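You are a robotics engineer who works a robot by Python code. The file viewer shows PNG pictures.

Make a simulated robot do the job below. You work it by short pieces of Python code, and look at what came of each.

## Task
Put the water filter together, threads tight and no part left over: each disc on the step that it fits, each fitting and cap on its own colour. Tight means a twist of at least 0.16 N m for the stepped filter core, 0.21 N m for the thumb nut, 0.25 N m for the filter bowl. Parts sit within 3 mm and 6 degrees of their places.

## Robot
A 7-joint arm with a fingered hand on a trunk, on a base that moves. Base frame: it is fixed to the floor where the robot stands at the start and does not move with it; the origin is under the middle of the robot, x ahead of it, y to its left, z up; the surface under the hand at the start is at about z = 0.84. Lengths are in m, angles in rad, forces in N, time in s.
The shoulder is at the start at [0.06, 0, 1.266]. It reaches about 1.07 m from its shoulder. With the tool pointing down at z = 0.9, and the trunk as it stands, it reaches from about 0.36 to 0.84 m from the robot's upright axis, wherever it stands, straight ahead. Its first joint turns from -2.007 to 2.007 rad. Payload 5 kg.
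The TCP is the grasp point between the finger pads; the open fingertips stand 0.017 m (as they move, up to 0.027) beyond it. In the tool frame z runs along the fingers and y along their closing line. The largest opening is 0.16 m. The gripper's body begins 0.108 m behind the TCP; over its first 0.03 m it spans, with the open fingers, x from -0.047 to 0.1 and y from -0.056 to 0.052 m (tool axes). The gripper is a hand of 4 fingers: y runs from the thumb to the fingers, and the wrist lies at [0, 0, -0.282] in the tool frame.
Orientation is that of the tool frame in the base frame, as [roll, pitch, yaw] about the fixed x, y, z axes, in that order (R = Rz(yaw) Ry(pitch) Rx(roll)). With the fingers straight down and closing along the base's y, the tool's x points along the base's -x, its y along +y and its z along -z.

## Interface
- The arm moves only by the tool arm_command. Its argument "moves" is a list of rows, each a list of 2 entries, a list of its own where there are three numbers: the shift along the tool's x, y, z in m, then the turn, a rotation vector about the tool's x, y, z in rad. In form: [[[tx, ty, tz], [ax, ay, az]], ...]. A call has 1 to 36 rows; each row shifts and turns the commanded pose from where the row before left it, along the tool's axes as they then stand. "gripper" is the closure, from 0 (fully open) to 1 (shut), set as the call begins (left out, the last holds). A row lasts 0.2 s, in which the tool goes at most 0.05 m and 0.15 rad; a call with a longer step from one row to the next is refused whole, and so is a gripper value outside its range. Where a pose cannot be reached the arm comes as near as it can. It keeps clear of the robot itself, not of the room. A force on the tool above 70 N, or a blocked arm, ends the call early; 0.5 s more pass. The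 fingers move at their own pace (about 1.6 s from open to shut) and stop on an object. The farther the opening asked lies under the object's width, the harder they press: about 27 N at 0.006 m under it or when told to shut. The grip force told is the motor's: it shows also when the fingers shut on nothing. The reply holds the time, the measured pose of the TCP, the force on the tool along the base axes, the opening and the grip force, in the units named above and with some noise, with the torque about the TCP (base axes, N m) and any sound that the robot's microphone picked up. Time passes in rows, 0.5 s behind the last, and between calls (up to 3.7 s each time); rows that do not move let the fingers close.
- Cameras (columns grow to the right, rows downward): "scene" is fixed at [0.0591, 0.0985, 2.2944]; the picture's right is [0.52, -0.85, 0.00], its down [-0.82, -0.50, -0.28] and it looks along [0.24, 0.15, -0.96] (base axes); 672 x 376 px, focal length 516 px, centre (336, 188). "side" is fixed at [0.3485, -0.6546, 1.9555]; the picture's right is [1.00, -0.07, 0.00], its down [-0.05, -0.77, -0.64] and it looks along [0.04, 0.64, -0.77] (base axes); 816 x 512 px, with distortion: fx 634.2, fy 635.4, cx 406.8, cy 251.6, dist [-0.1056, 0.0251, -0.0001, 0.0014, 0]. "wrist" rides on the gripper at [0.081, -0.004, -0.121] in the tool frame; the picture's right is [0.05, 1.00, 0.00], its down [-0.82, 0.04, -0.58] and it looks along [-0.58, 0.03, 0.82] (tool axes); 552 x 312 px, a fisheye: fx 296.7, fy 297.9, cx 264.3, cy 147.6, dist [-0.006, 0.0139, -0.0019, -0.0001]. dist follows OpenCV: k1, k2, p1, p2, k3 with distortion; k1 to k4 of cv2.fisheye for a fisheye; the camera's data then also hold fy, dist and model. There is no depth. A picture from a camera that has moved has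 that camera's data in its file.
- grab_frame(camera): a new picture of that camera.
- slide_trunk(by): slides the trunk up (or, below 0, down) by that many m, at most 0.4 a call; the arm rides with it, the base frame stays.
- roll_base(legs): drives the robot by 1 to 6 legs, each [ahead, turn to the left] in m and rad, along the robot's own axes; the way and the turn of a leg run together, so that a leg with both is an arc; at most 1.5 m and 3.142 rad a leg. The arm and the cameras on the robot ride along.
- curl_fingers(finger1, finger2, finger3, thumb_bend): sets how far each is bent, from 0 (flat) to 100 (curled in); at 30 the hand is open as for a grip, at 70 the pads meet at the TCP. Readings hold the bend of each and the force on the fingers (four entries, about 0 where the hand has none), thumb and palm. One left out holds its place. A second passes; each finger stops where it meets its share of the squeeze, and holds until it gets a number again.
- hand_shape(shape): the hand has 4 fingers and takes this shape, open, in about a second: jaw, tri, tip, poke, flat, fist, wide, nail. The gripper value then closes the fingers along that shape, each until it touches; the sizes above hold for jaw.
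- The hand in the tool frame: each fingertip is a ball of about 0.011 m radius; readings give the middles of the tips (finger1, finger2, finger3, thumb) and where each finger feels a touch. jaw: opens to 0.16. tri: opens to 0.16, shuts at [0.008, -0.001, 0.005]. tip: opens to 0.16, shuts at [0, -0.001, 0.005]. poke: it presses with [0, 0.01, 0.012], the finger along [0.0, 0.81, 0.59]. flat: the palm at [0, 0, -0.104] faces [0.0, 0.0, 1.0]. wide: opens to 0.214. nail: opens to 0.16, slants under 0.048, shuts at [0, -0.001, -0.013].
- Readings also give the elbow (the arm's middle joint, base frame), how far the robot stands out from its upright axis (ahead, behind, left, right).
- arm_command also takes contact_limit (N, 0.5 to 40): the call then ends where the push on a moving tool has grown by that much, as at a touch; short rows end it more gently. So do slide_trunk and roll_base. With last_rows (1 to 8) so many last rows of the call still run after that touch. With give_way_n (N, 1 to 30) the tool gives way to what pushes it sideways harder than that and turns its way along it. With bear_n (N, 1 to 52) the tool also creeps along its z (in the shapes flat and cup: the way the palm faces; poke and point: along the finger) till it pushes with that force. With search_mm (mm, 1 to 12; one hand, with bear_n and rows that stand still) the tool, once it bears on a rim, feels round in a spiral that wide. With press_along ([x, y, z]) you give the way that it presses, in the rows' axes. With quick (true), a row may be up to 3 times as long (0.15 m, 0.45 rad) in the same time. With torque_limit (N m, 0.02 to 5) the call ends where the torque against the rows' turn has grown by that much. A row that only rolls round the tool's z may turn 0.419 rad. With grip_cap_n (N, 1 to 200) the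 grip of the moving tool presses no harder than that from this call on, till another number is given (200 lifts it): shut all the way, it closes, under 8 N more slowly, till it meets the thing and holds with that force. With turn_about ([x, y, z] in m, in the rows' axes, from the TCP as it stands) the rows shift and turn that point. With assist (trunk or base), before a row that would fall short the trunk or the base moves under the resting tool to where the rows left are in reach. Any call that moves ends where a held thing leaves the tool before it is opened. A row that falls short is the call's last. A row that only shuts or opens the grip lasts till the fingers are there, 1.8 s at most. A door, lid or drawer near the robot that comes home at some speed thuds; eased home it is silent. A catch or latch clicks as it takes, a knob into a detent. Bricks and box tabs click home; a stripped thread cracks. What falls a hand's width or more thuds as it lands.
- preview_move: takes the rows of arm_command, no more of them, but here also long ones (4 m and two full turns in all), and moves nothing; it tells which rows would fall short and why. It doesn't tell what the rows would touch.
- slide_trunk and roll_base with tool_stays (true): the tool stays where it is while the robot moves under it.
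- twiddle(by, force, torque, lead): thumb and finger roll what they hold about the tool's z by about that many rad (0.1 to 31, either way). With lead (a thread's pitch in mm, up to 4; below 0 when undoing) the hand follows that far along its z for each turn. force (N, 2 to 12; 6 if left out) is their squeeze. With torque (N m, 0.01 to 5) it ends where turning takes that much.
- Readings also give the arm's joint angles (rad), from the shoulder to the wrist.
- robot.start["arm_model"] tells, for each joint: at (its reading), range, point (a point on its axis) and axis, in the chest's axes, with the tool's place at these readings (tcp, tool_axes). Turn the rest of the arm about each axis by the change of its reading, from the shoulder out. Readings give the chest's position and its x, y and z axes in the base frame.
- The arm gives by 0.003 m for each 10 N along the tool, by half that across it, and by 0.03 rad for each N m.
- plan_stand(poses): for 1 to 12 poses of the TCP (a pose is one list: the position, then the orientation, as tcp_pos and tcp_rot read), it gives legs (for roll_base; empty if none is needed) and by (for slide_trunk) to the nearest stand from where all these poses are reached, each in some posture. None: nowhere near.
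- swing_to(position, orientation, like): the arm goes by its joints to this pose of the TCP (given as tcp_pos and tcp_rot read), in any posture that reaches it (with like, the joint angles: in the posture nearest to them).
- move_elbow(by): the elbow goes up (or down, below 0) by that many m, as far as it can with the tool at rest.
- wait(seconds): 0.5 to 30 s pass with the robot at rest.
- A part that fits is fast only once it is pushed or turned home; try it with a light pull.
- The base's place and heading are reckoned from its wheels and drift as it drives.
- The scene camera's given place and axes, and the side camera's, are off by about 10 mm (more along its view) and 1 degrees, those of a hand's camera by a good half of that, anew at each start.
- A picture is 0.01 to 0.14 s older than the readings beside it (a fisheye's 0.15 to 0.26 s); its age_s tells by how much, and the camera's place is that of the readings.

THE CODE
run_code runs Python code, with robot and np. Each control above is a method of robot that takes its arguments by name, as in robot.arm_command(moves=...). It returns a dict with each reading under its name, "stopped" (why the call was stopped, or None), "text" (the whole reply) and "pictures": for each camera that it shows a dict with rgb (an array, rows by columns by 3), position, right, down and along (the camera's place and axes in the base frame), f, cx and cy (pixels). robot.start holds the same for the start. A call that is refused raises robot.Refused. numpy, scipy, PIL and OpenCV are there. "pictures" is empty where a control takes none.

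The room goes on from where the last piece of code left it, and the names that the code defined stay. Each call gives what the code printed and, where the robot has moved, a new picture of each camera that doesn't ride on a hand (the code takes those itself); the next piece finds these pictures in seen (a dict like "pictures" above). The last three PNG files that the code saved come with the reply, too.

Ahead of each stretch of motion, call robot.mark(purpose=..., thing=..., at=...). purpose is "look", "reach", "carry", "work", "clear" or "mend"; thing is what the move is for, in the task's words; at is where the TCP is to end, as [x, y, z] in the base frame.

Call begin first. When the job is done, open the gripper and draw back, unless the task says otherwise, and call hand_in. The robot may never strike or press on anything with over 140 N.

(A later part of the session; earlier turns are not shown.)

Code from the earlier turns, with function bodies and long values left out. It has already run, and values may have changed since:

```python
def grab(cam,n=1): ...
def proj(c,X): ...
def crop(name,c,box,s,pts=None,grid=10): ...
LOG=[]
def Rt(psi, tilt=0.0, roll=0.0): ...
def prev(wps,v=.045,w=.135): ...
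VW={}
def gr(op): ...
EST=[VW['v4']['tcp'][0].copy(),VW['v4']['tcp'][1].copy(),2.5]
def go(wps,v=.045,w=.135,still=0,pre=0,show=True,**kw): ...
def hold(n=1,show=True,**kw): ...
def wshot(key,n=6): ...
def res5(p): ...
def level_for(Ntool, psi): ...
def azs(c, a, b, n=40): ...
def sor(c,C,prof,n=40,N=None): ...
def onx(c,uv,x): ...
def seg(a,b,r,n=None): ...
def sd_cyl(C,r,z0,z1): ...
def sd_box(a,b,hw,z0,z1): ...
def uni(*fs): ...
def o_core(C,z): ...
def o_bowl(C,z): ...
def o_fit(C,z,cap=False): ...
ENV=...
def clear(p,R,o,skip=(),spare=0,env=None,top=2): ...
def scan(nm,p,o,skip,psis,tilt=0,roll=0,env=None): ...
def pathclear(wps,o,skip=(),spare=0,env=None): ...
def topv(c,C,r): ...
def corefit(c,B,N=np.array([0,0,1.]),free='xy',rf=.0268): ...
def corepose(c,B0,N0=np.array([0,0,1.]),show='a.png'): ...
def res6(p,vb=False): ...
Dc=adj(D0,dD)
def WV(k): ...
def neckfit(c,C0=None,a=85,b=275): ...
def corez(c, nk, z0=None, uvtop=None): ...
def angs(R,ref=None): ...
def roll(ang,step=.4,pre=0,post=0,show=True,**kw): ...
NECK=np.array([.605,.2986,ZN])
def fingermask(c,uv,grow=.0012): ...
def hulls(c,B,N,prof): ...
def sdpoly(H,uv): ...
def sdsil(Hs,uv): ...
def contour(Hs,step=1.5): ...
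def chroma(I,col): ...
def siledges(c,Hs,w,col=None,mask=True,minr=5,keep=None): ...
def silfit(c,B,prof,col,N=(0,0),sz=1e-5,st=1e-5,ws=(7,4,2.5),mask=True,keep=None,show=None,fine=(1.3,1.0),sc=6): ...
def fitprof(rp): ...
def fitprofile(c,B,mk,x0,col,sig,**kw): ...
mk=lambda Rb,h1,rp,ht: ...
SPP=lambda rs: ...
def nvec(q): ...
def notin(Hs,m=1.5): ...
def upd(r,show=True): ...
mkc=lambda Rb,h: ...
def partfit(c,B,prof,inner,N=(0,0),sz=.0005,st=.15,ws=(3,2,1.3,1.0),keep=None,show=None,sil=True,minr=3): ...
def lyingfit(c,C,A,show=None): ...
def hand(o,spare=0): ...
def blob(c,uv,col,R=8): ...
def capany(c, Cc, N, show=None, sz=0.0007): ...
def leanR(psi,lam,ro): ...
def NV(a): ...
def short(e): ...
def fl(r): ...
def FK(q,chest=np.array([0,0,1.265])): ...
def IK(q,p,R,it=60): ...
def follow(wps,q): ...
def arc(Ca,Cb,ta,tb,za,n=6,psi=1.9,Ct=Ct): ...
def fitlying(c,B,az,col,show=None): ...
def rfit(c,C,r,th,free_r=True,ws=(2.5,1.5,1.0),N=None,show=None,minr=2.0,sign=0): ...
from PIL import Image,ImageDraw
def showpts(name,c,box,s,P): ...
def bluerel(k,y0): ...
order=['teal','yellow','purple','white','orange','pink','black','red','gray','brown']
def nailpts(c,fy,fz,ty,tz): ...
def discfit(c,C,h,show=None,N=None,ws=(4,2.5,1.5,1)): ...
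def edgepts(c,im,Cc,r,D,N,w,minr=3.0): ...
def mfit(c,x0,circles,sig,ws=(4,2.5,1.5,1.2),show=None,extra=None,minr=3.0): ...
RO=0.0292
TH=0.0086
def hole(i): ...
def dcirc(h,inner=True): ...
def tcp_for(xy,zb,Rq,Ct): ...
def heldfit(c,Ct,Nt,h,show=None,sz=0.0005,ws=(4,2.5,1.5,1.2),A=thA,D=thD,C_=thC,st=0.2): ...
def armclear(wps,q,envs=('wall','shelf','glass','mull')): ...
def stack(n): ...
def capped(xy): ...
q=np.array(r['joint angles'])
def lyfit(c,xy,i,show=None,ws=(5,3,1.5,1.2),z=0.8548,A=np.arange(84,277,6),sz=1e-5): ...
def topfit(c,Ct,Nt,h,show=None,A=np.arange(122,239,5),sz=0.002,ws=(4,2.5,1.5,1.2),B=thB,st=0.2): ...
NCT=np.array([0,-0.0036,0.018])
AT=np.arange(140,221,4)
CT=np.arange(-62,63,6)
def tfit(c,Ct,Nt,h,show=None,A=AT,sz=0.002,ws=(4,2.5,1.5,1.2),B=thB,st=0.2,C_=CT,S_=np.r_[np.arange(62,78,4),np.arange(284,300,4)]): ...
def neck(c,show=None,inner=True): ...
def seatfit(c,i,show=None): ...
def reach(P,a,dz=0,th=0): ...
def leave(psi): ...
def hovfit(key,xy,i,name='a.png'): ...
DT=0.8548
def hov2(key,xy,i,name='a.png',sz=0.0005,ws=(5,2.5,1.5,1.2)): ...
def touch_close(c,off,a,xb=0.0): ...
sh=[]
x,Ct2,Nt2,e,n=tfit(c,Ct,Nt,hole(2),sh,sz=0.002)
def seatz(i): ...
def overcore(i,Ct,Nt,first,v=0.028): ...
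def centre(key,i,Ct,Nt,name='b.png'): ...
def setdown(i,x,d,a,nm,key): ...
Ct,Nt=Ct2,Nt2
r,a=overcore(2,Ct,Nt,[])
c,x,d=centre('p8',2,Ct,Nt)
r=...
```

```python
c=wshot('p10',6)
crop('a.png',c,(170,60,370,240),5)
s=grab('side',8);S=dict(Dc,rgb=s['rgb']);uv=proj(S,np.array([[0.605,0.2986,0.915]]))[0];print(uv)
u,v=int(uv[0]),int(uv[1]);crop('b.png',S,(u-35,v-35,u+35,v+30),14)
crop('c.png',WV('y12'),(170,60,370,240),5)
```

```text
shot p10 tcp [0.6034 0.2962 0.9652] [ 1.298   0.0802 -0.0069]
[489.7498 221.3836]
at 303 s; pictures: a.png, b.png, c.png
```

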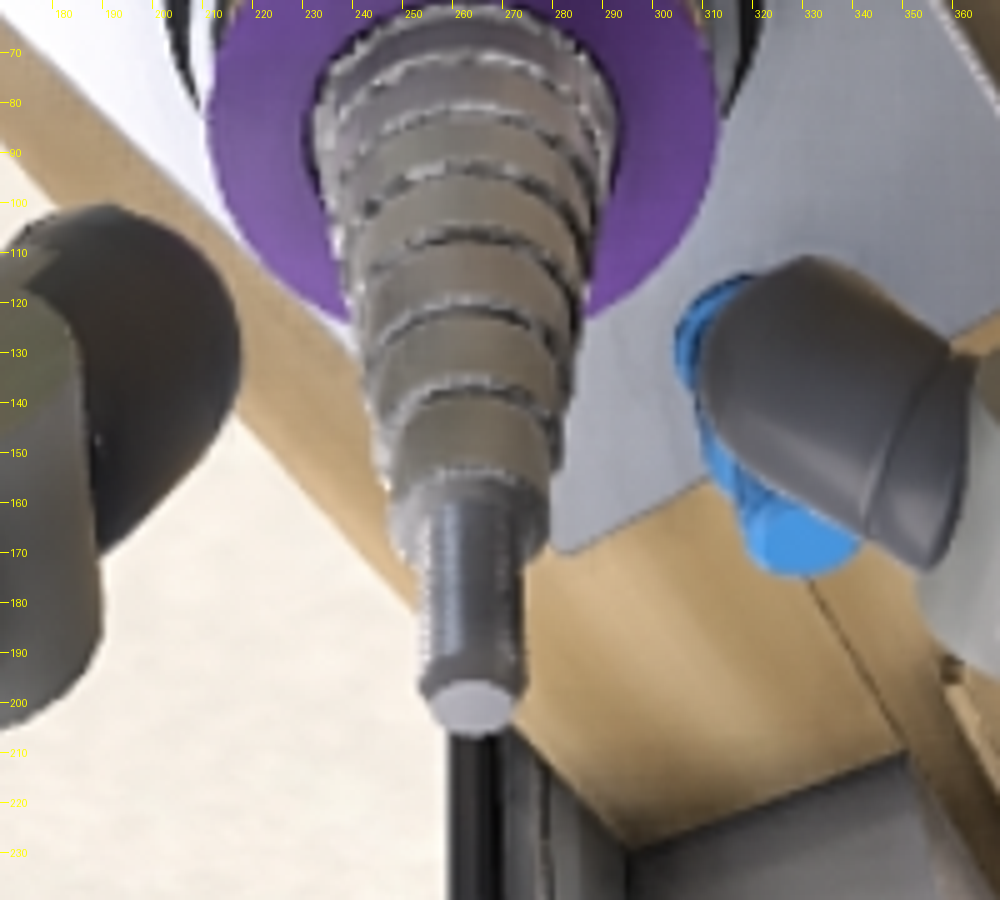

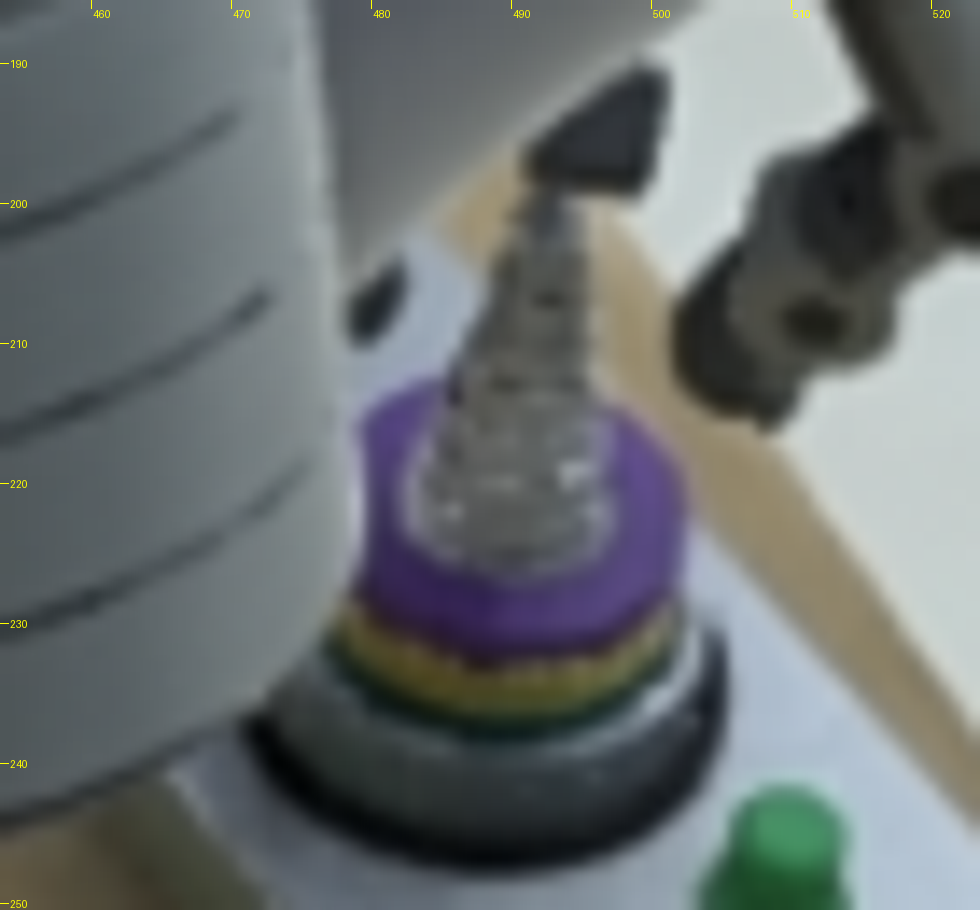

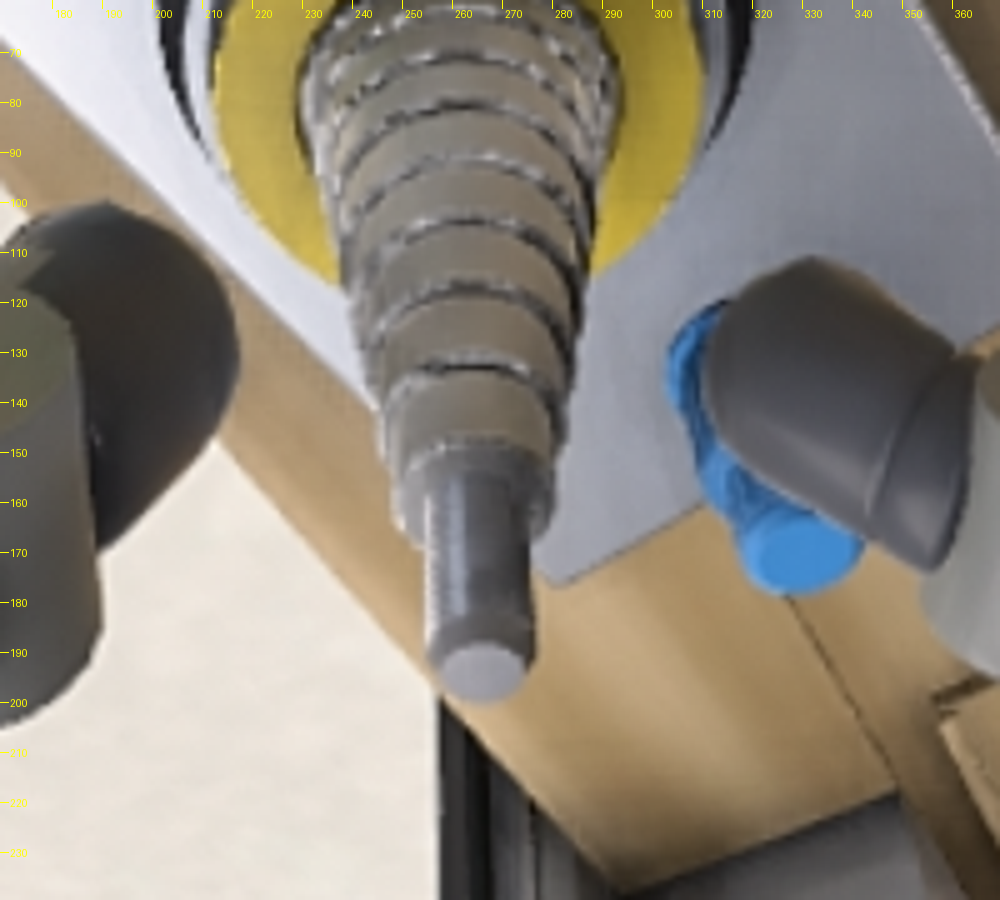

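```python
def circ(C,r,N=np.array([0,0,1.]),n=72):
    u=np.cross(N,[0,1,0]);u/=np.linalg.norm(u);v=np.cross(N,u);t=np.linspace(0,2*np.pi,n,endpoint=False)
    return np.array(C)+r*(np.cos(t)[:,None]*u+np.sin(t)[:,None]*v)
xn=neck(c,None,inner=False);print(xn)
X,Y=xn[0][:2];i=2;zt=seatz(i)+TH
P=np.vstack([circ((X,Y,zt),RO),circ((X,Y,zt),hole(i)),circ((X,Y,zt-TH),RO)])
showpts('a.png',c,(180,0,350,170),6,proj(c,P))
sh=[]
x=mfit(c,[X,Y,zt,0,0],lambda x:[(0,RO-.0002,np.r_[np.arange(-135,-84,4),np.arange(85,136,4)]),(0,hole(i),np.r_[np.arange(-100,-59,6),np.arange(60,101,6)]),(-TH,RO,np.arange(-56,57,4))],[.0005,.0005,.01,.2,.2],show=sh,ws=(3,2,1.2))
print(x,x[0][2]-zt)
showpts('b.png',c,(180,0,350,170),6,np.vstack(sh))
```

```text
(array([ 0.6048,  0.2994,  0.8914, -0.    ,  0.    ]), 0.27, [30])
(array([ 0.6046,  0.2992,  0.9154, -0.0345,  0.0025]), 0.18, [26, 9, 26]) 0.001159009926825938
at 303 s; pictures: a.png, b.png
```

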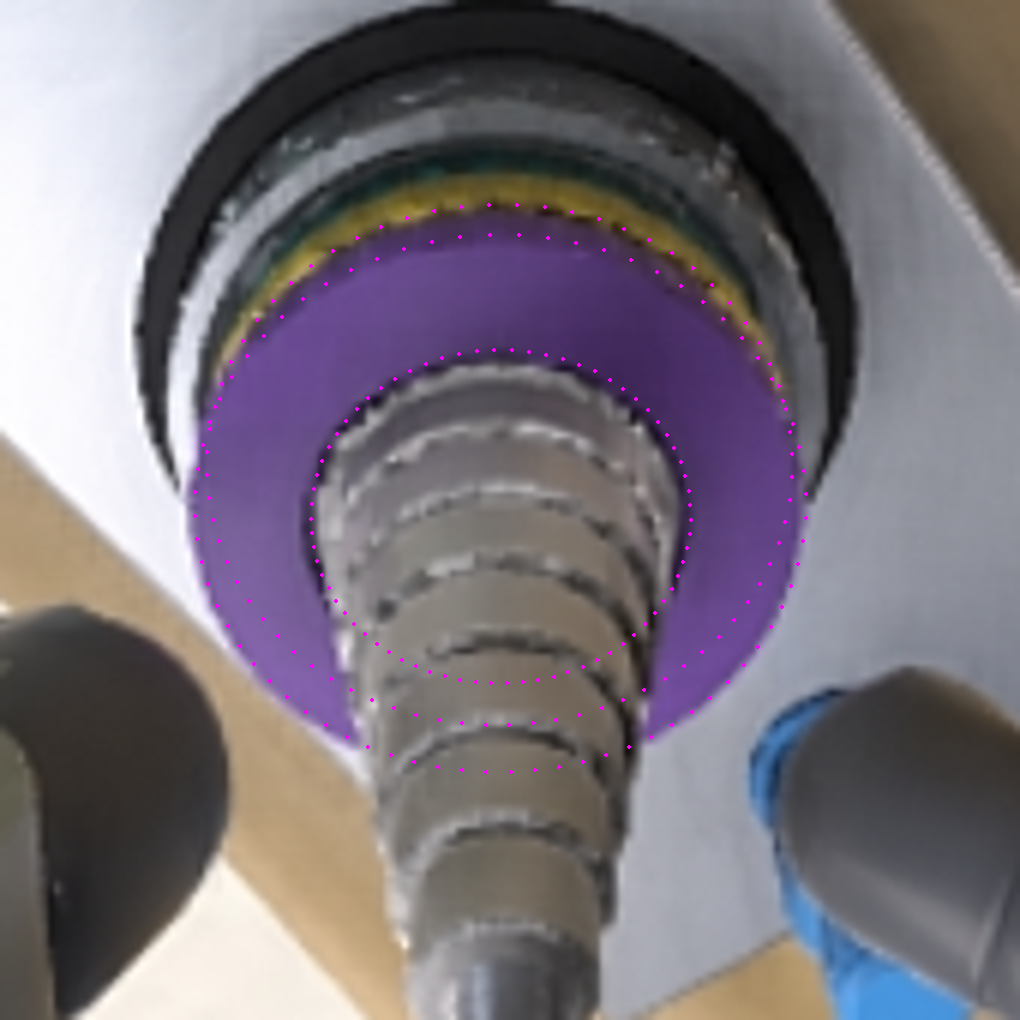

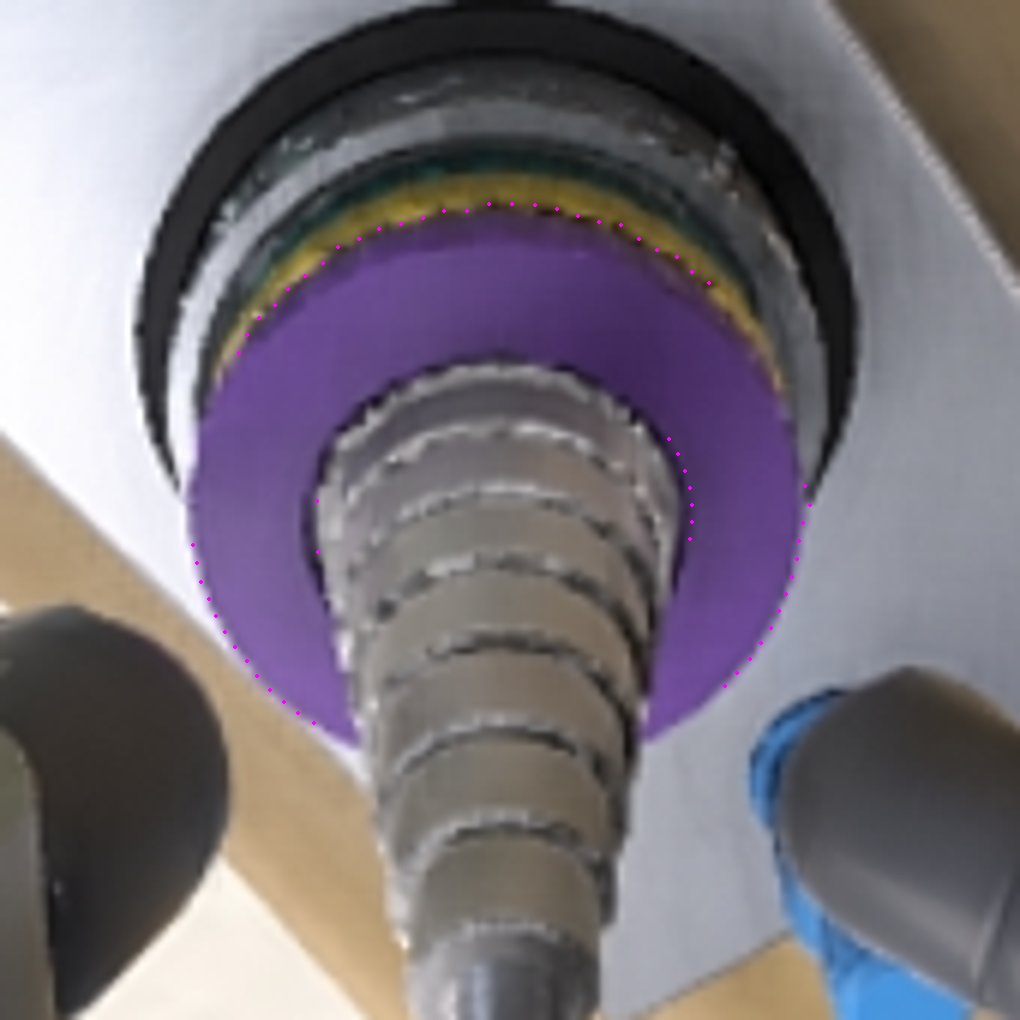

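```python
def seatfit(c,i,show=None):
    zt=seatz(i)+TH;xn=neck(c,show,inner=False)
    x=mfit(c,[xn[0][0],xn[0][1],zt,0,0],lambda x:[(0,RO-.0002,np.r_[np.arange(-135,-84,4),np.arange(85,136,4)]),(-TH,RO,np.arange(-56,57,4))],[.0005,.0005,.01,.2,.2],show=show,ws=(3,2,1.2))
    return 'dz %.4f tilt %s'%(x[0][2]-zt,np.round(x[0][3:5],3)),x[1:],xn[0][:2]
print(list(ENV),order)
```

```text
['bowl', 'core', 'rcap', 'nut', 'head', 'neck', 'RH', 'RH2', 'LH', 'LH2', 'rail1', 'rail2', 'glass', 'wall', 'mull', 'shelf', 'white', 'orange', 'pink', 'black', 'red', 'gray', 'brown', 'gfit', 'bfit', 'floor', 'stack'] ['teal', 'yellow', 'purple', 'white', 'orange', 'pink', 'black', 'red', 'gray', 'brown']
at 303 s; pictures: none, as the robot has not moved
```

```python
SHAPE='tip'
def topick(xy,a,zh=0.881,via=None):
    P=np.r_[xy,DT-0.002]-Rt(*a)@NCT
    L=leave(a[0]);d=np.array(L[-1][:2])-P[:2];n=np.linalg.norm(d);d/=n
    w=L+([] if n<0.16 else [(P[0]+d[0]*n*.5,P[1]+d[1]*n*.5,0.928,1.3+(a[0]-1.3)*.8,a[1],a[2])])+[(P[0]+d[0]*.025,P[1]+d[1]*.025,0.912)+a,(P[0]+d[0]*.003,P[1]+d[1]*.003,0.893)+a,(P[0],P[1],zh)+a]
    return P,w
xy=np.array([0.2882,0.7444]);a=(1.2,0.05,-0.02)
P,wps=topick(xy,a);print(P);print(np.round(wps,3))
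print(pathclear(wps,0.040,('floor','white')));prev(wps+[(P[0],P[1],0.866)+a])
scan('white',P,0.040,('floor','white'),[0.9,1.0,1.1,1.2,1.3,1.4,1.5],0.05,-0.02)
```

```text
[0.2849 0.7447 0.8708]
[[ 0.611  0.33   0.973  1.3    0.03  -0.02 ]
 [ 0.575  0.385  0.969  1.285  0.04  -0.02 ]
 [ 0.48   0.45   0.945  1.255  0.05  -0.02 ]
 [ 0.382  0.597  0.928  1.22   0.05  -0.02 ]
 [ 0.299  0.724  0.912  1.2    0.05  -0.02 ]
 [ 0.287  0.742  0.893  1.2    0.05  -0.02 ]
 [ 0.285  0.745  0.881  1.2    0.05  -0.02 ]]
((9.9, 'f2', 'core'), array([0.606, 0.303, 0.967]))
15 every row is in reach
-- white tilt 0.05
0.9:-0.1 f2-LH2/-0.1; 1.0:2 f2-LH2/2; 1.1:4.6 f2-LH2/4.6; 1.2:7.6 f2-LH2/7.6; 1.3:7 f2-gray/6.3; 1.4:4.7 f2-gray/2.7; 1.5:2.7 f2-gray/0.5
at 303 s; pictures: scene, side
```

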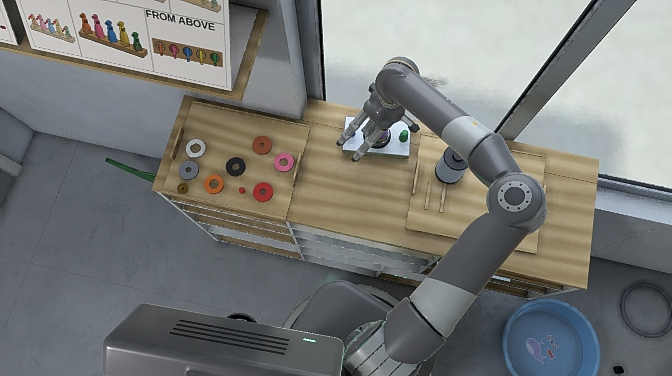

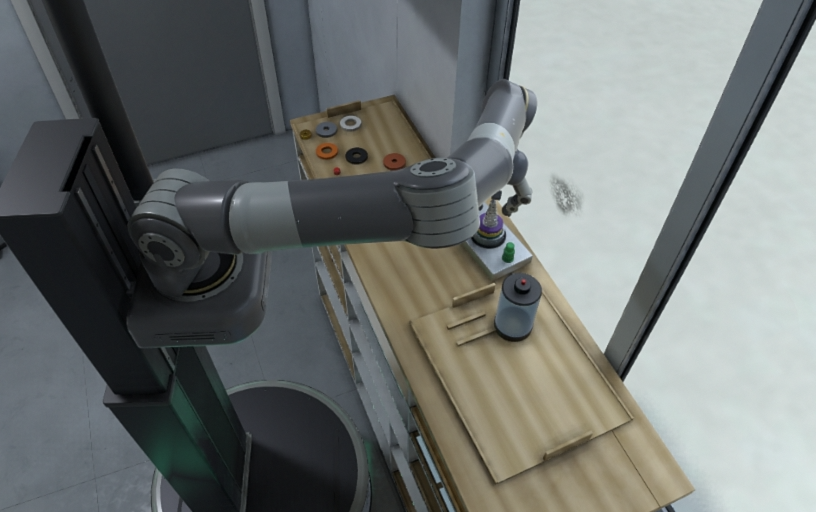

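```python
print(LOG[-1]['elbow'] if 'elbow' in LOG[-1] else LOG[-1].keys())
s0=robot.start['pictures']['side']['rgb']
Image.fromarray(np.hstack([s0[150:250,520:620],seen['side']['rgb'][150:250,520:620]])).resize((1000,500)).save('a.png')
```

```text
[0.4353, -0.0684, 1.3574]
at 303 s; pictures: a.png
```

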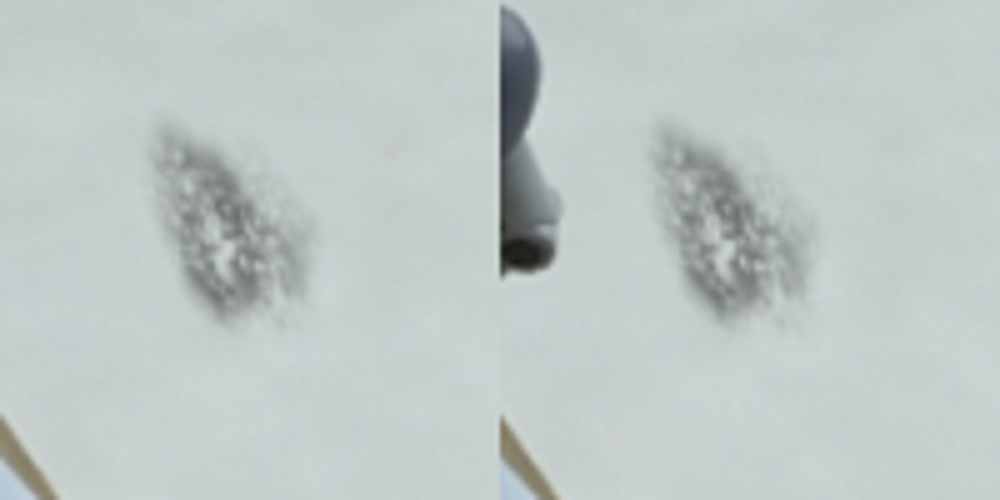

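```python
q=np.array(LOG[-1]['joints'] if 'joints' in LOG[-1] else LOG[-1]['joint_angles']);ac=armclear(wps,q);print(ac)
if ac[0][0]>0.02:
    robot.mark(purpose='reach',thing='white disc',at=[float(P[0]),float(P[1]),0.87])
    r=go(wps,v=0.045,still=1);fl(r)
    c,XY,off=hov2('w1',xy,3)
```

```text
Traceback (most recent call last):
  File "code182", line 1, in <module>
    q=np.array(LOG[-1]['joints'] if 'joints' in LOG[-1] else LOG[-1]['joint_angles']);ac=armclear(wps,q);print(ac)
                                                             ~~~~~~~^^^^^^^^^^^^^^^^
KeyError: 'joint_angles'
at 303 s; pictures: none, as the robot has not moved
```

```python
print({k:v for k,v in LOG[-1].items() if k not in('text','pictures')})
```

```text
{'stopped': None, 'clock': 303.2, 'tcp_pos': [0.6036, 0.2949, 0.9649], 'tcp_rot': [3.134, 0.08, -1.844], 'contact_force': [0.4, -0.6, 0.5], 'moment': [0.03, 0.01, 0.02], 'opening': 0.0397, 'grasp_force': 0.0, 'shape': 'tip', 'bend': [2.0, 60.0, 1.0, 60.0], 'finger forces': [0.0, 0.1, 0.0, 0.1, 0.0, 0.1], 'fingertips': [[0.0302, 0.1242, -0.0152], [0.0011, 0.0304, 0.0057], [-0.0297, 0.1248, -0.0151], [-0.0001, -0.0334, 0.0043]], 'joint angles': [0.281, 1.323, 1.257, 1.58, 2.243, -1.401, 1.887], 'elbow': [0.4353, -0.0684, 1.3574], "joints allow a turn about the tool's z of": [1.571, -4.887], 'trunk travel left (down, up)': [-0.88, 0.11], 'robot x, y, heading': [-0.0012, 0.0051, 0.001], 'stands out': [0.689, 0.302, 0.371, 0.345], 'chest position': [-0.0008, -0.001, 1.2722], 'chest axes': [[1.0, 0.0, 0.0], [0.0, 1.0, -0.0002], [0.0, 0.0002, 1.0]]}
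at 303 s; pictures: none, as the robot has not moved
```

```python
def qnow(): return np.array(LOG[-1]['joint angles'])
ac=armclear(wps,qnow());print(ac)
if ac[0][0]>0.02:
    robot.mark(purpose='reach',thing='white disc',at=[float(P[0]),float(P[1]),0.87])
    r=go(wps,v=0.045,still=1);fl(r)
    c,XY,off=hov2('w1',xy,3)
```

```text
((0.037, 'glass', array([0.611, 0.33 , 0.973])), array([-1.01,  1.59,  1.16,  0.57,  2.36, -1.52,  2.36]), np.float64(0.0))
t 306.8 stop: None | pos [0.2841 0.7428 0.8798] psi/tilt [ 1.203  0.045 -0.025] F [-0.3, 0.0, 0.5] M [-0.03, -0.04, 0.05] open 0.04 grip 0.1
['bend: [2.0, 60.0, 1.0, 60.0]', 'finger forces: [0.1, 0.0, 0.0, 0.1, 0.0, 0.0]']
shot w1 tcp [0.2837 0.7433 0.8795] [ 1.2015  0.0455 -0.0233]
disc (array([ 0.2899,  0.7445,  0.8552, -0.    , -0.    ,  0.0163]), 0.24, [20, 23, 22]) hole expected 0.0166 off [-0.0026 -0.0022  0.0001]
at 307 s; pictures: scene, side, a.png
```

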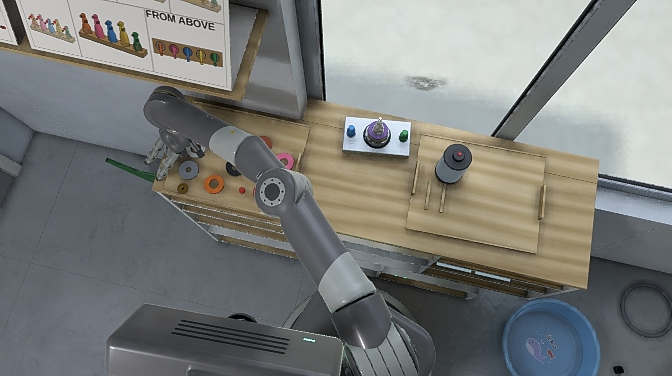

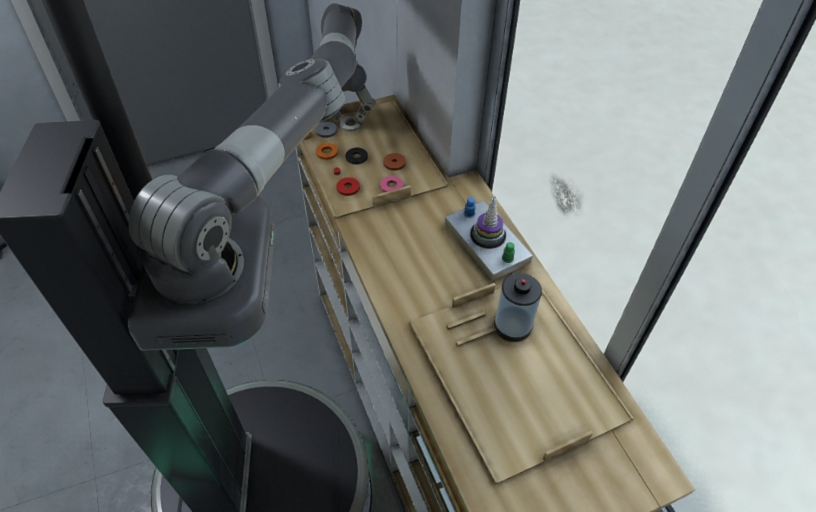

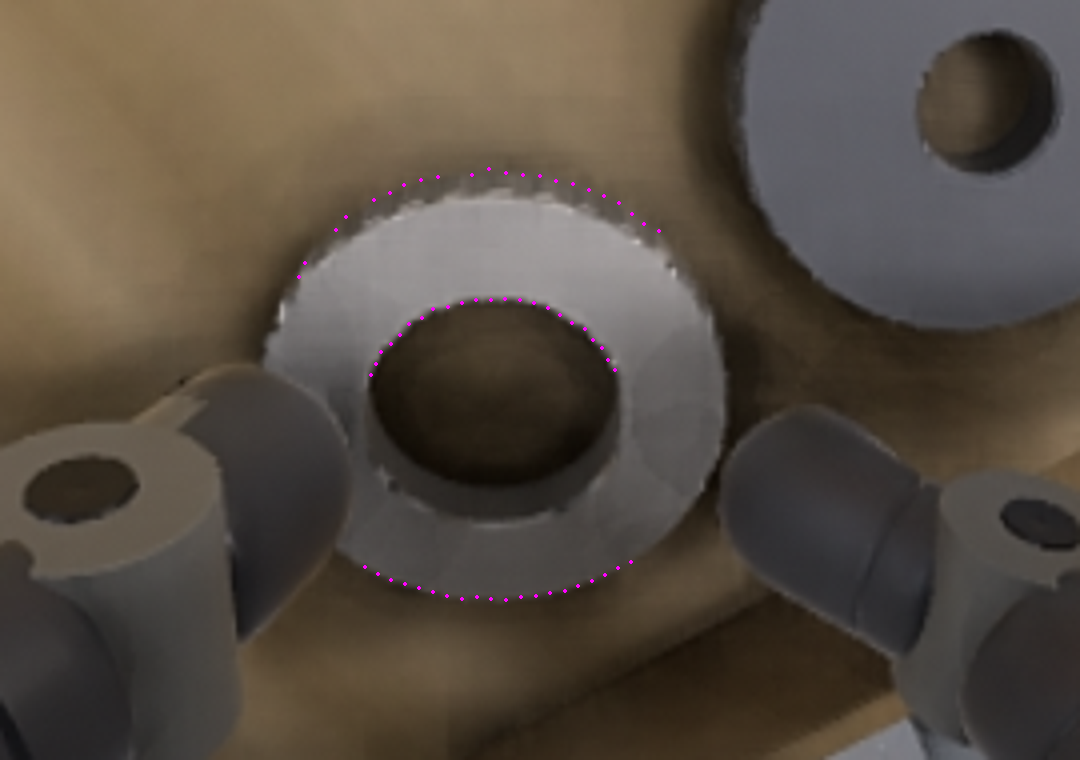

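```python
r=touch_close(c,off,a)
c=wshot('w2',3);crop('a.png',c,(130,10,400,200),4)
```

```text
t 308.3 stop: stopped in row 5: the force on the tool changed by as much as was asked; the commanded pose now lies on the row's line, as far along as the tool got | pos [0.2865 0.7454 0.8724] psi/tilt [ 1.202  0.046 -0.018] F [-0.6, 0.8, 1.8] M [-0.04, -0.08, 0.0] open 0.0405 grip 0.0
['bend: [2.0, 60.0, 1.0, 60.0]', 'finger forces: [0.1, 0.0, 0.0, 0.1, 1.8, 0.1]', 'touch: [-, -, -, [0.0015, -0.0319, 0.0155]]']
t 310.1 stop: None | pos [0.2865 0.7454 0.8729] psi/tilt [ 1.202  0.046 -0.018] F [0.5, -0.2, 2.9] M [-0.02, -0.05, 0.02] open 0.0302 grip 6.8
['mean force: [0.32, -0.25, 2.81]', 'bend: [18.0, 62.0, 16.0, 63.0]', 'finger forces: [0.0, 6.3, 0.0, 0.1, 8.2, 0.0]', 'touch: [-, [0.0063, 0.0264, 0.0193], -, [-0.0013, -0.0309, 0.0177]]']
shot w2 tcp [0.2865 0.7448 0.872 ] [ 1.2017  0.0475 -0.0187]
at 310 s; pictures: scene, side, a.png
```

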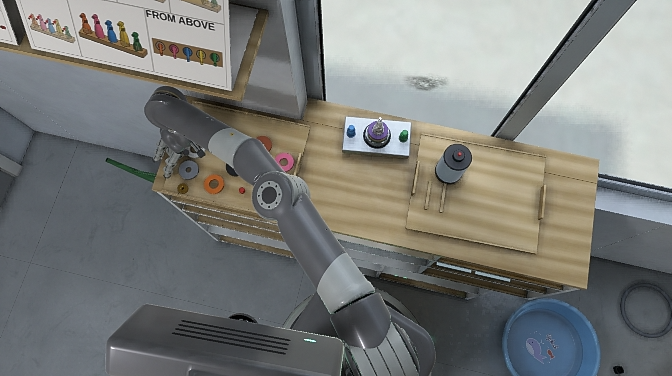

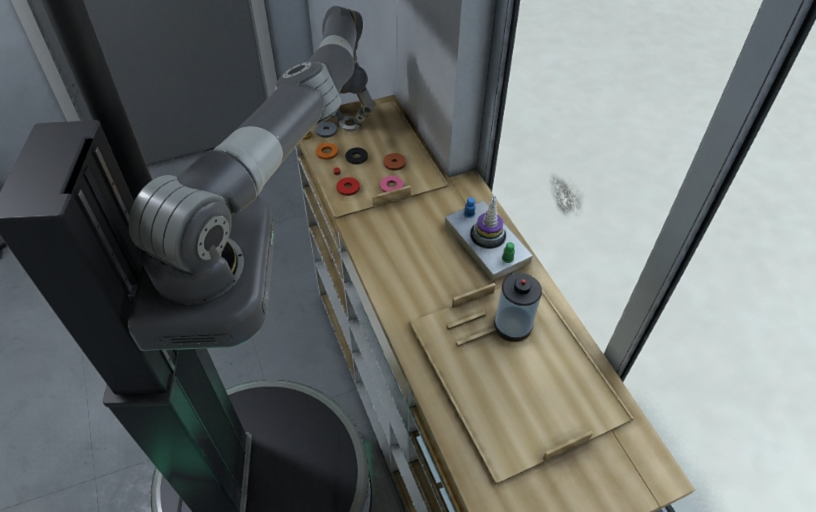

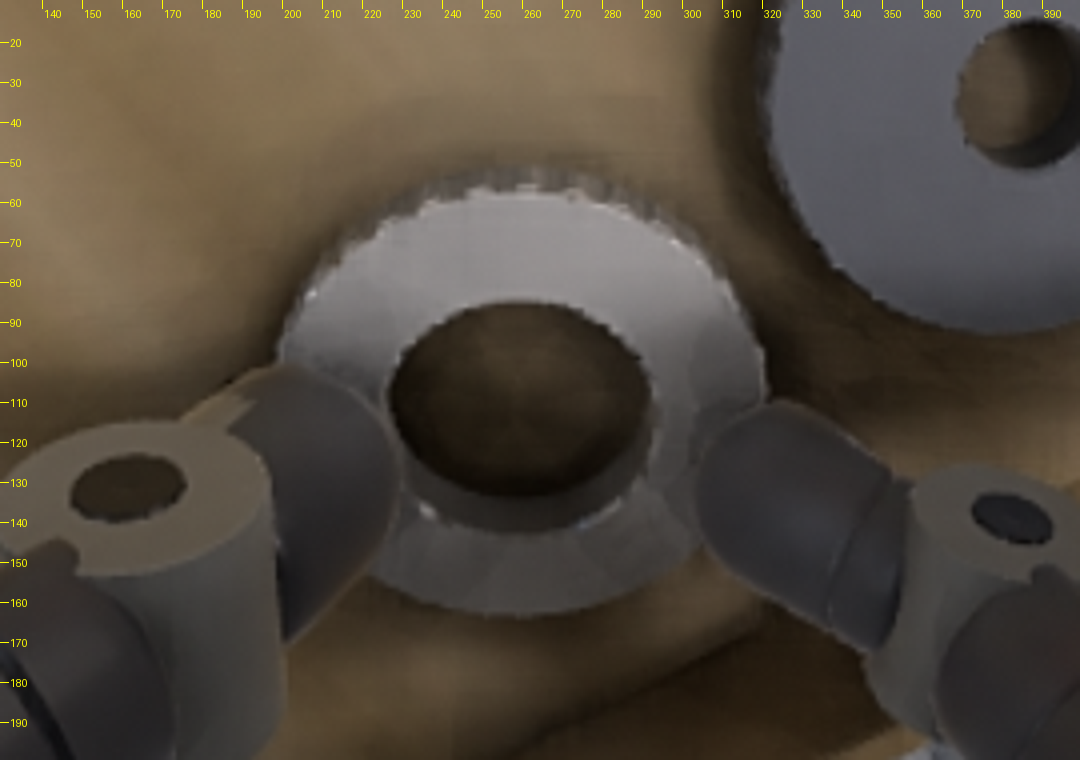

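```python
p,R=c['tcp'];sh=[]
x,Ct,Nt,e,n=tfit(c,R.T@(XY-p),R.T@np.array([0,0,1.]),hole(3),sh,sz=.003,st=.02);print(x,Ct,Nt,e,n)
showpts('a.png',c,(130,10,400,200),4,np.vstack(sh))
for k in VW:
    if k[0] in 'yp' and k[1:].isdigit(): print(k,np.round(VW[k]['tips'][[1,3]],4).tolist(),np.round(VW[k]['raw'][0],4))
for r_ in LOG[-40:]:
    if r_['grasp_force']>1: print(r_['clock'],r_['tcp_pos'],r_['opening'],r_['grasp_force'],r_['contact_force'],r_.get('touch'))
```

```text
[ 0.2901  0.7482  0.8475 -0.0318 -0.0881] [-0.0033 -0.0026  0.0246] [ 0.0458  0.0166 -0.9988] 0.38 [20, 19, 12]
y1 [[-0.0002, 0.0429, 0.0061], [0.0002, -0.0462, 0.0041]] [0.407  0.6939 0.8886]
y2 [[0.0004, 0.0404, 0.0055], [-0.0003, -0.0437, 0.0036]] [0.4057 0.6938 0.8641]
y3 [[0.0002, 0.0334, 0.0061], [-0.0002, -0.0396, 0.0043]] [0.406  0.6926 0.8637]
y4 [[-0.0005, 0.0237, 0.0062], [-0.0001, -0.0288, 0.0034]] [0.4066 0.6921 0.8759]
y5 [[-0.0005, 0.0237, 0.0062], [-0.0001, -0.0288, 0.0034]] [0.4066 0.692  0.8759]
y6 [[-0.0001, 0.0302, 0.0059], [0.0004, -0.0322, 0.004]] [0.4093 0.6921 0.8742]
y7 [[0.0001, 0.031, 0.0063], [0.0004, -0.0322, 0.004]] [0.4112 0.6915 0.8704]
y8 [[0.0008, 0.0287, 0.0072], [-0.0001, -0.025, 0.0044]] [0.4112 0.6897 0.8703]
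y9 [[0.0008, 0.0287, 0.0072], [-0.0001, -0.025, 0.0044]] [0.4106 0.6901 0.8799]
y10 [[0.0008, 0.0287, 0.0072], [-0.0001, -0.025, 0.0044]] [0.4826 0.4208 0.9387]
y11 [[0.0008, 0.0287, 0.0072], [-0.0001, -0.025, 0.0044]] [0.6055 0.2981 0.9616]
y12 [[0.0002, 0.0313, 0.0057], [0.0, -0.033, 0.0036]] [0.6051 0.2982 0.9646]
p1 [[0.0002, 0.0313, 0.0057], [0.0, -0.033, 0.0036]] [0.3558 0.7525 0.8838]
p2 [[0.0002, 0.0313, 0.0057], [0.0, -0.033, 0.0036]] [0.3622 0.7564 0.8784]
p3 [[0.0005, 0.031, 0.0066], [0.0002, -0.0251, 0.0037]] [0.363  0.7541 0.8708]
p4 [[-0.0003, 0.0296, 0.008], [0.0004, -0.0261, 0.0044]] [0.3806 0.6954 0.8709]
p5 [[0.0001, 0.03, 0.0055], [0.0004, -0.0261, 0.0044]] [0.3801 0.6936 0.8816]
p6 [[0.0001, 0.03, 0.0055], [0.0004, -0.0261, 0.0044]] [0.3898 0.6599 0.8911]
p7 [[0.0003, 0.0292, 0.0072], [0.0001, -0.0272, 0.0042]] [0.4851 0.4206 0.9407]
p8 [[0.0003, 0.0292, 0.0072], [0.0001, -0.0272, 0.0042]] [0.6032 0.296  0.9599]
p9 [[0.0011, 0.0304, 0.0057], [-0.0001, -0.0334, 0.0043]] [0.6032 0.2966 0.9655]
p10 [[0.0011, 0.0304, 0.0057], [-0.0001, -0.0334, 0.0043]] [0.6032 0.2966 0.9655]
239.2 [0.5691, 0.3704, 0.9079] 0.0092 5.7 [0.0, -0.1, 1.2] [None, [0.002, 0.0061, -0.0025], None, [0.0006, -0.0105, -0.0033]]
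241.0 [0.5692, 0.3702, 0.9082] 0.0078 15.2 [1.4, -1.6, 3.9] [None, [0.0015, 0.0064, -0.002], None, [0.0005, -0.011, -0.0018]]
250.1 [0.4719, 0.5198, 0.8508] 0.0467 4.2 [-1.3, 1.1, 4.9] [[0.0323, 0.1129, 0.003], [-0.0025, 0.027, -0.0021], [-0.0288, 0.1108, 0.0051], [0.0064, -0.0293, -0.0019]]
251.4 [0.4732, 0.5194, 0.8677] 0.0471 3.8 [0.6, -0.8, 0.3] [None, [-0.0034, 0.0278, -0.002], None, [0.0066, -0.0288, -0.0024]]
254.7 [0.6051, 0.2976, 0.9302] 0.0471 4.1 [0.3, 0.0, -1.0] [None, [0.0049, 0.0262, -0.0011], None, [0.0045, -0.0297, -0.0011]]
256.2 [0.6047, 0.2986, 0.8989] 0.0471 4.1 [0.6, -0.8, -0.3] [None, [0.0048, 0.0278, -0.0013], None, [0.0011, -0.0289, -0.0014]]
267.0 [0.4085, 0.6923, 0.8639] 0.0504 3.9 [-0.5, 0.1, 3.0] [None, [0.0021, 0.0284, 0.0106], None, [0.0037, -0.0351, 0.0127]]
273.2 [0.412, 0.6891, 0.8713] 0.0315 7.2 [0.5, -0.2, 5.4] [None, [0.0061, 0.0283, 0.0175], None, [-0.0031, -0.0271, 0.0173]]
274.2 [0.4128, 0.6898, 0.8813] 0.0308 7.6 [0.3, -0.1, 0.2] [None, [0.0059, 0.0278, 0.018], None, [-0.006, -0.0278, 0.018]]
277.2 [0.4843, 0.4207, 0.9394] 0.0308 7.4 [0.5, 0.2, -0.1] [None, [0.0052, 0.0273, 0.0183], None, [-0.006, -0.028, 0.0183]]
280.1 [0.6048, 0.2978, 0.9621] 0.0307 6.9 [-0.2, 0.0, -0.2] [None, [0.0051, 0.0286, 0.0183], None, [-0.0058, -0.028, 0.0183]]
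281.3 [0.605, 0.2985, 0.9371] 0.0308 6.6 [0.3, -0.4, -0.5] [None, [0.0044, 0.0284, 0.0173], None, [-0.0063, -0.0278, 0.0184]]
290.7 [0.363, 0.754, 0.8703] 0.0322 7.2 [-0.7, 0.7, 4.6] [None, [-0.0009, 0.0291, 0.0181], None, [0.0016, -0.027, 0.0163]]
292.1 [0.3818, 0.6957, 0.871] 0.0313 7.4 [-0.8, 0.8, 5.2] [None, [-0.0015, 0.0287, 0.0181], None, [0.0018, -0.0271, 0.0187]]
293.3 [0.3804, 0.6922, 0.883] 0.0331 3.3 [0.4, 0.1, 0.4] [None, [-0.0022, 0.0293, 0.0186], None, [0.0028, -0.0291, 0.0181]]
294.6 [0.3886, 0.6598, 0.8912] 0.0331 3.4 [-0.2, 0.5, 0.3] [None, [-0.0016, 0.0284, 0.0179], None, [0.0028, -0.0296, 0.0185]]
297.5 [0.4853, 0.4203, 0.9402] 0.0318 5.4 [-0.3, 0.2, -0.5] [None, [-0.002, 0.0273, 0.0184], None, [0.0021, -0.0302, 0.0191]]
300.2 [0.6044, 0.2963, 0.9593] 0.0316 5.0 [-0.2, -0.2, 0.2] [None, [-0.0026, 0.028, 0.0185], None, [0.0026, -0.0299, 0.0187]]
301.4 [0.6032, 0.2977, 0.9388] 0.0316 4.8 [0.3, -1.0, 0.4] [None, [-0.003, 0.0282, 0.0184], None, [0.0016, -0.0291, 0.0182]]
310.1 [0.2865, 0.7454, 0.8729] 0.0302 6.8 [0.5, -0.2, 2.9] [None, [0.0063, 0.0264, 0.0193], None, [-0.0013, -0.0309, 0.0177]]
at 310 s; pictures: a.png
```

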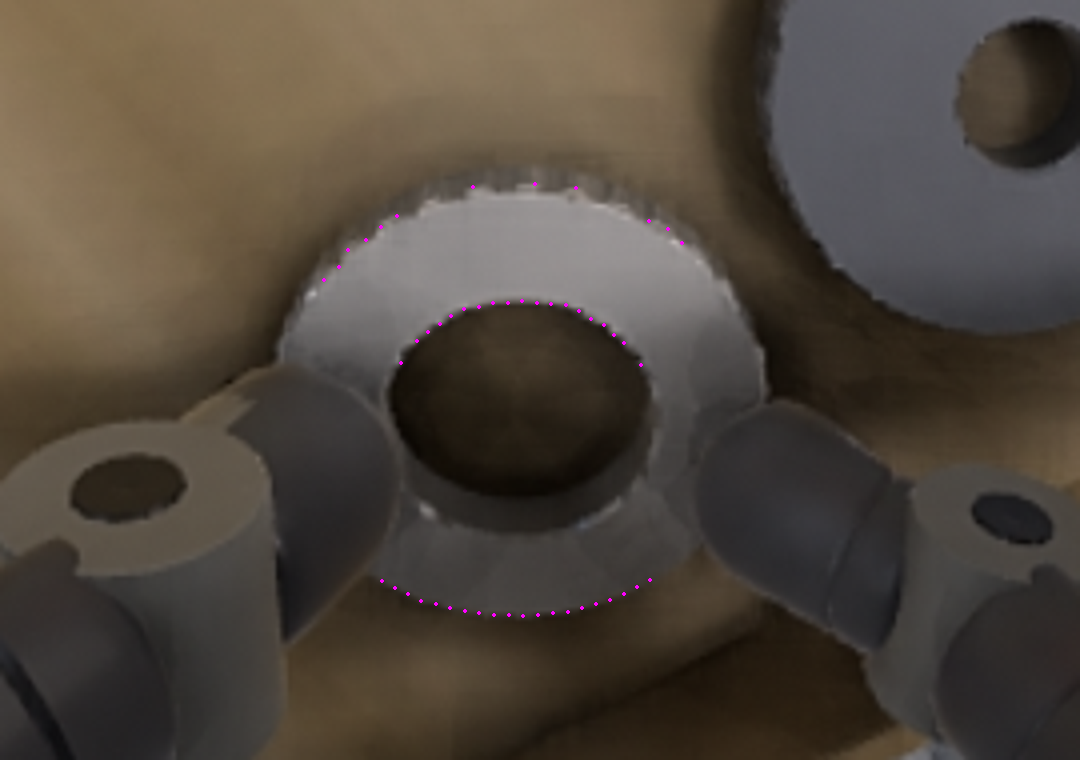

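```python
def tfit2(c,Ct,Nt,h,show=None,A=AT,sz=0.002,ws=(3,2,1.5,1.2),st=0.2,C_=CT,B=np.arange(-64,65,4)):
    p,R=c['tcp'];C=p+R@Ct;N=R@Nt
    cs=lambda x:[(0,RO+.0002,A),(0,h,C_),(0,RO-.0002,B)]
    x,e,n=mfit(c,np.r_[C,N[:2]/N[2]],cs,[.005,.005,sz,st,st],show=show,ws=ws)
    return x,R.T@(x[:3]-p),R.T@NV(x[3:5]),e,n
sh=[]
x,Ct,Nt,e,n=tfit2(c,R.T@(XY-p),R.T@np.array([0,0,1.]),hole(3),sh,sz=.003,st=.02);print(x,Ct,Nt,e,n)
showpts('a.png',c,(130,10,400,200),4,np.vstack(sh))
for k,i_ in (('y8',1),('y9',1),('p4',2),('p5',2)):
    c_=WV(k);p_,R_=c_['tcp'];print(k,tfit2(c_,np.array([0,-.001,.0163]),R_.T@np.array([0,0,1.]),hole(i_),sz=.003,st=.02)[1:],tfit(c_,np.array([0,-.001,.0163]),R_.T@np.array([0,0,1.]),hole(i_),sz=.003,st=.02)[1:])
crop('b.png',WV('y8'),(130,10,400,200),4)
```

```text
[0.2885 0.7421 0.858  0.0098 0.0372] [ 0.0024 -0.0031  0.0138] [-0.0856  0.0229 -0.9961] 0.34 [21, 18, 28]
y8 (array([ 0.0015, -0.0004,  0.0131]), array([-0.0864,  0.0408, -0.9954]), 0.33, [21, 18, 24]) (array([-0.0004, -0.0004,  0.0165]), array([-0.0481,  0.0239, -0.9986]), 0.19, [21, 21, 20])
y9 (array([ 0.0015, -0.0006,  0.013 ]), array([-0.07  ,  0.0339, -0.997 ]), 0.44, [20, 19, 24]) (array([-0.0004, -0.0006,  0.0164]), array([-0.033 ,  0.0193, -0.9993]), 0.17, [21, 21, 23])
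p4 (array([ 0.0017, -0.001 ,  0.0124]), array([-0.1155,  0.0242, -0.993 ]), 0.3, [21, 15, 22]) (array([-0.0007, -0.0004,  0.0165]), array([-0.0765,  0.0321, -0.9965]), 0.21, [21, 20, 21])
p5 (array([-0.0007, -0.0012,  0.0164]), array([-0.0746,  0.0017, -0.9972]), 0.22, [21, 20, 24]) (array([-0.0005, -0.0011,  0.0161]), array([-0.0762,  0.006 , -0.9971]), 0.2, [21, 20, 23])
at 310 s; pictures: a.png, b.png
```

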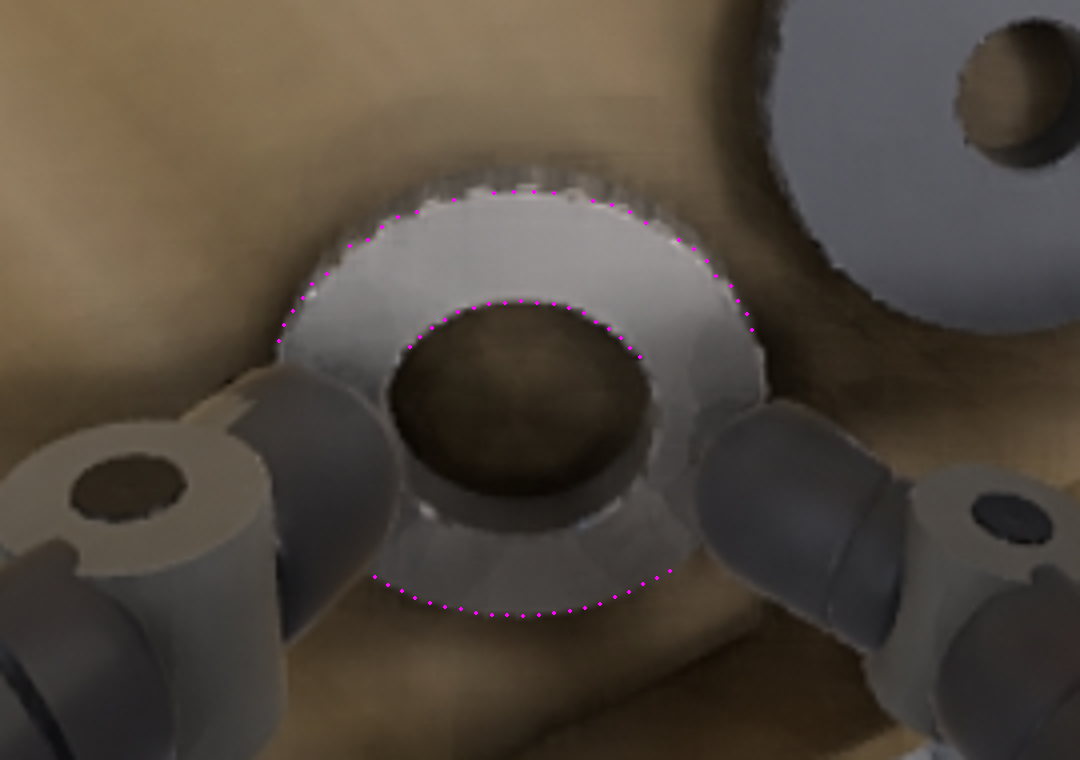

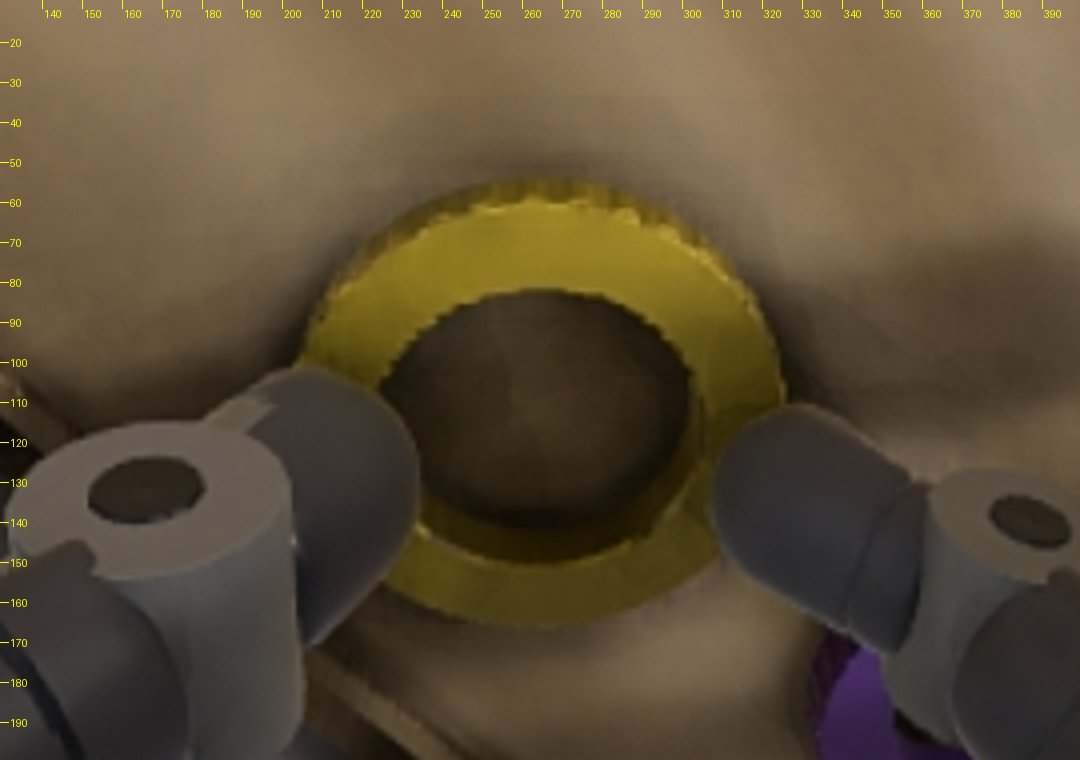

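```python
robot.mark(purpose='carry',thing='white disc',at=[0.605,0.2986,float(seatz(3)+0.028)])
p=EST[0].copy();a=tuple(float(v) for v in angs(EST[1]))
r=go([(p[0],p[1],p[2]+0.012)+a],v=0.004,still=1);fl(r)
c=wshot('w3',3);sh=[]
print(tfit2(c,Ct,Nt,hole(3),sh,sz=.003,st=.05));showpts('a.png',c,(130,10,400,200),4,np.vstack(sh))
```

```text
t 311.4 stop: None | pos [0.2876 0.7452 0.8808] psi/tilt [ 1.204  0.047 -0.023] F [-0.7, 0.4, 0.4] M [-0.02, 0.02, -0.05] open 0.0298 grip 7.8
['bend: [27.0, 62.0, 18.0, 63.0]', 'finger forces: [0.1, 6.1, 0.0, 0.0, 6.3, 0.0]', 'touch: [-, [0.0057, 0.0252, 0.0185], -, [-0.0041, -0.0302, 0.0184]]']
shot w3 tcp [0.2867 0.7454 0.8815] [ 1.203   0.0482 -0.0229]
(array([0.2882, 0.7425, 0.8679, 0.0131, 0.0033]), array([ 0.0028, -0.0027,  0.0135]), array([-0.0559,  0.0118, -0.9984]), 0.35, [20, 17, 25])
at 311 s; pictures: scene, side, a.png
```

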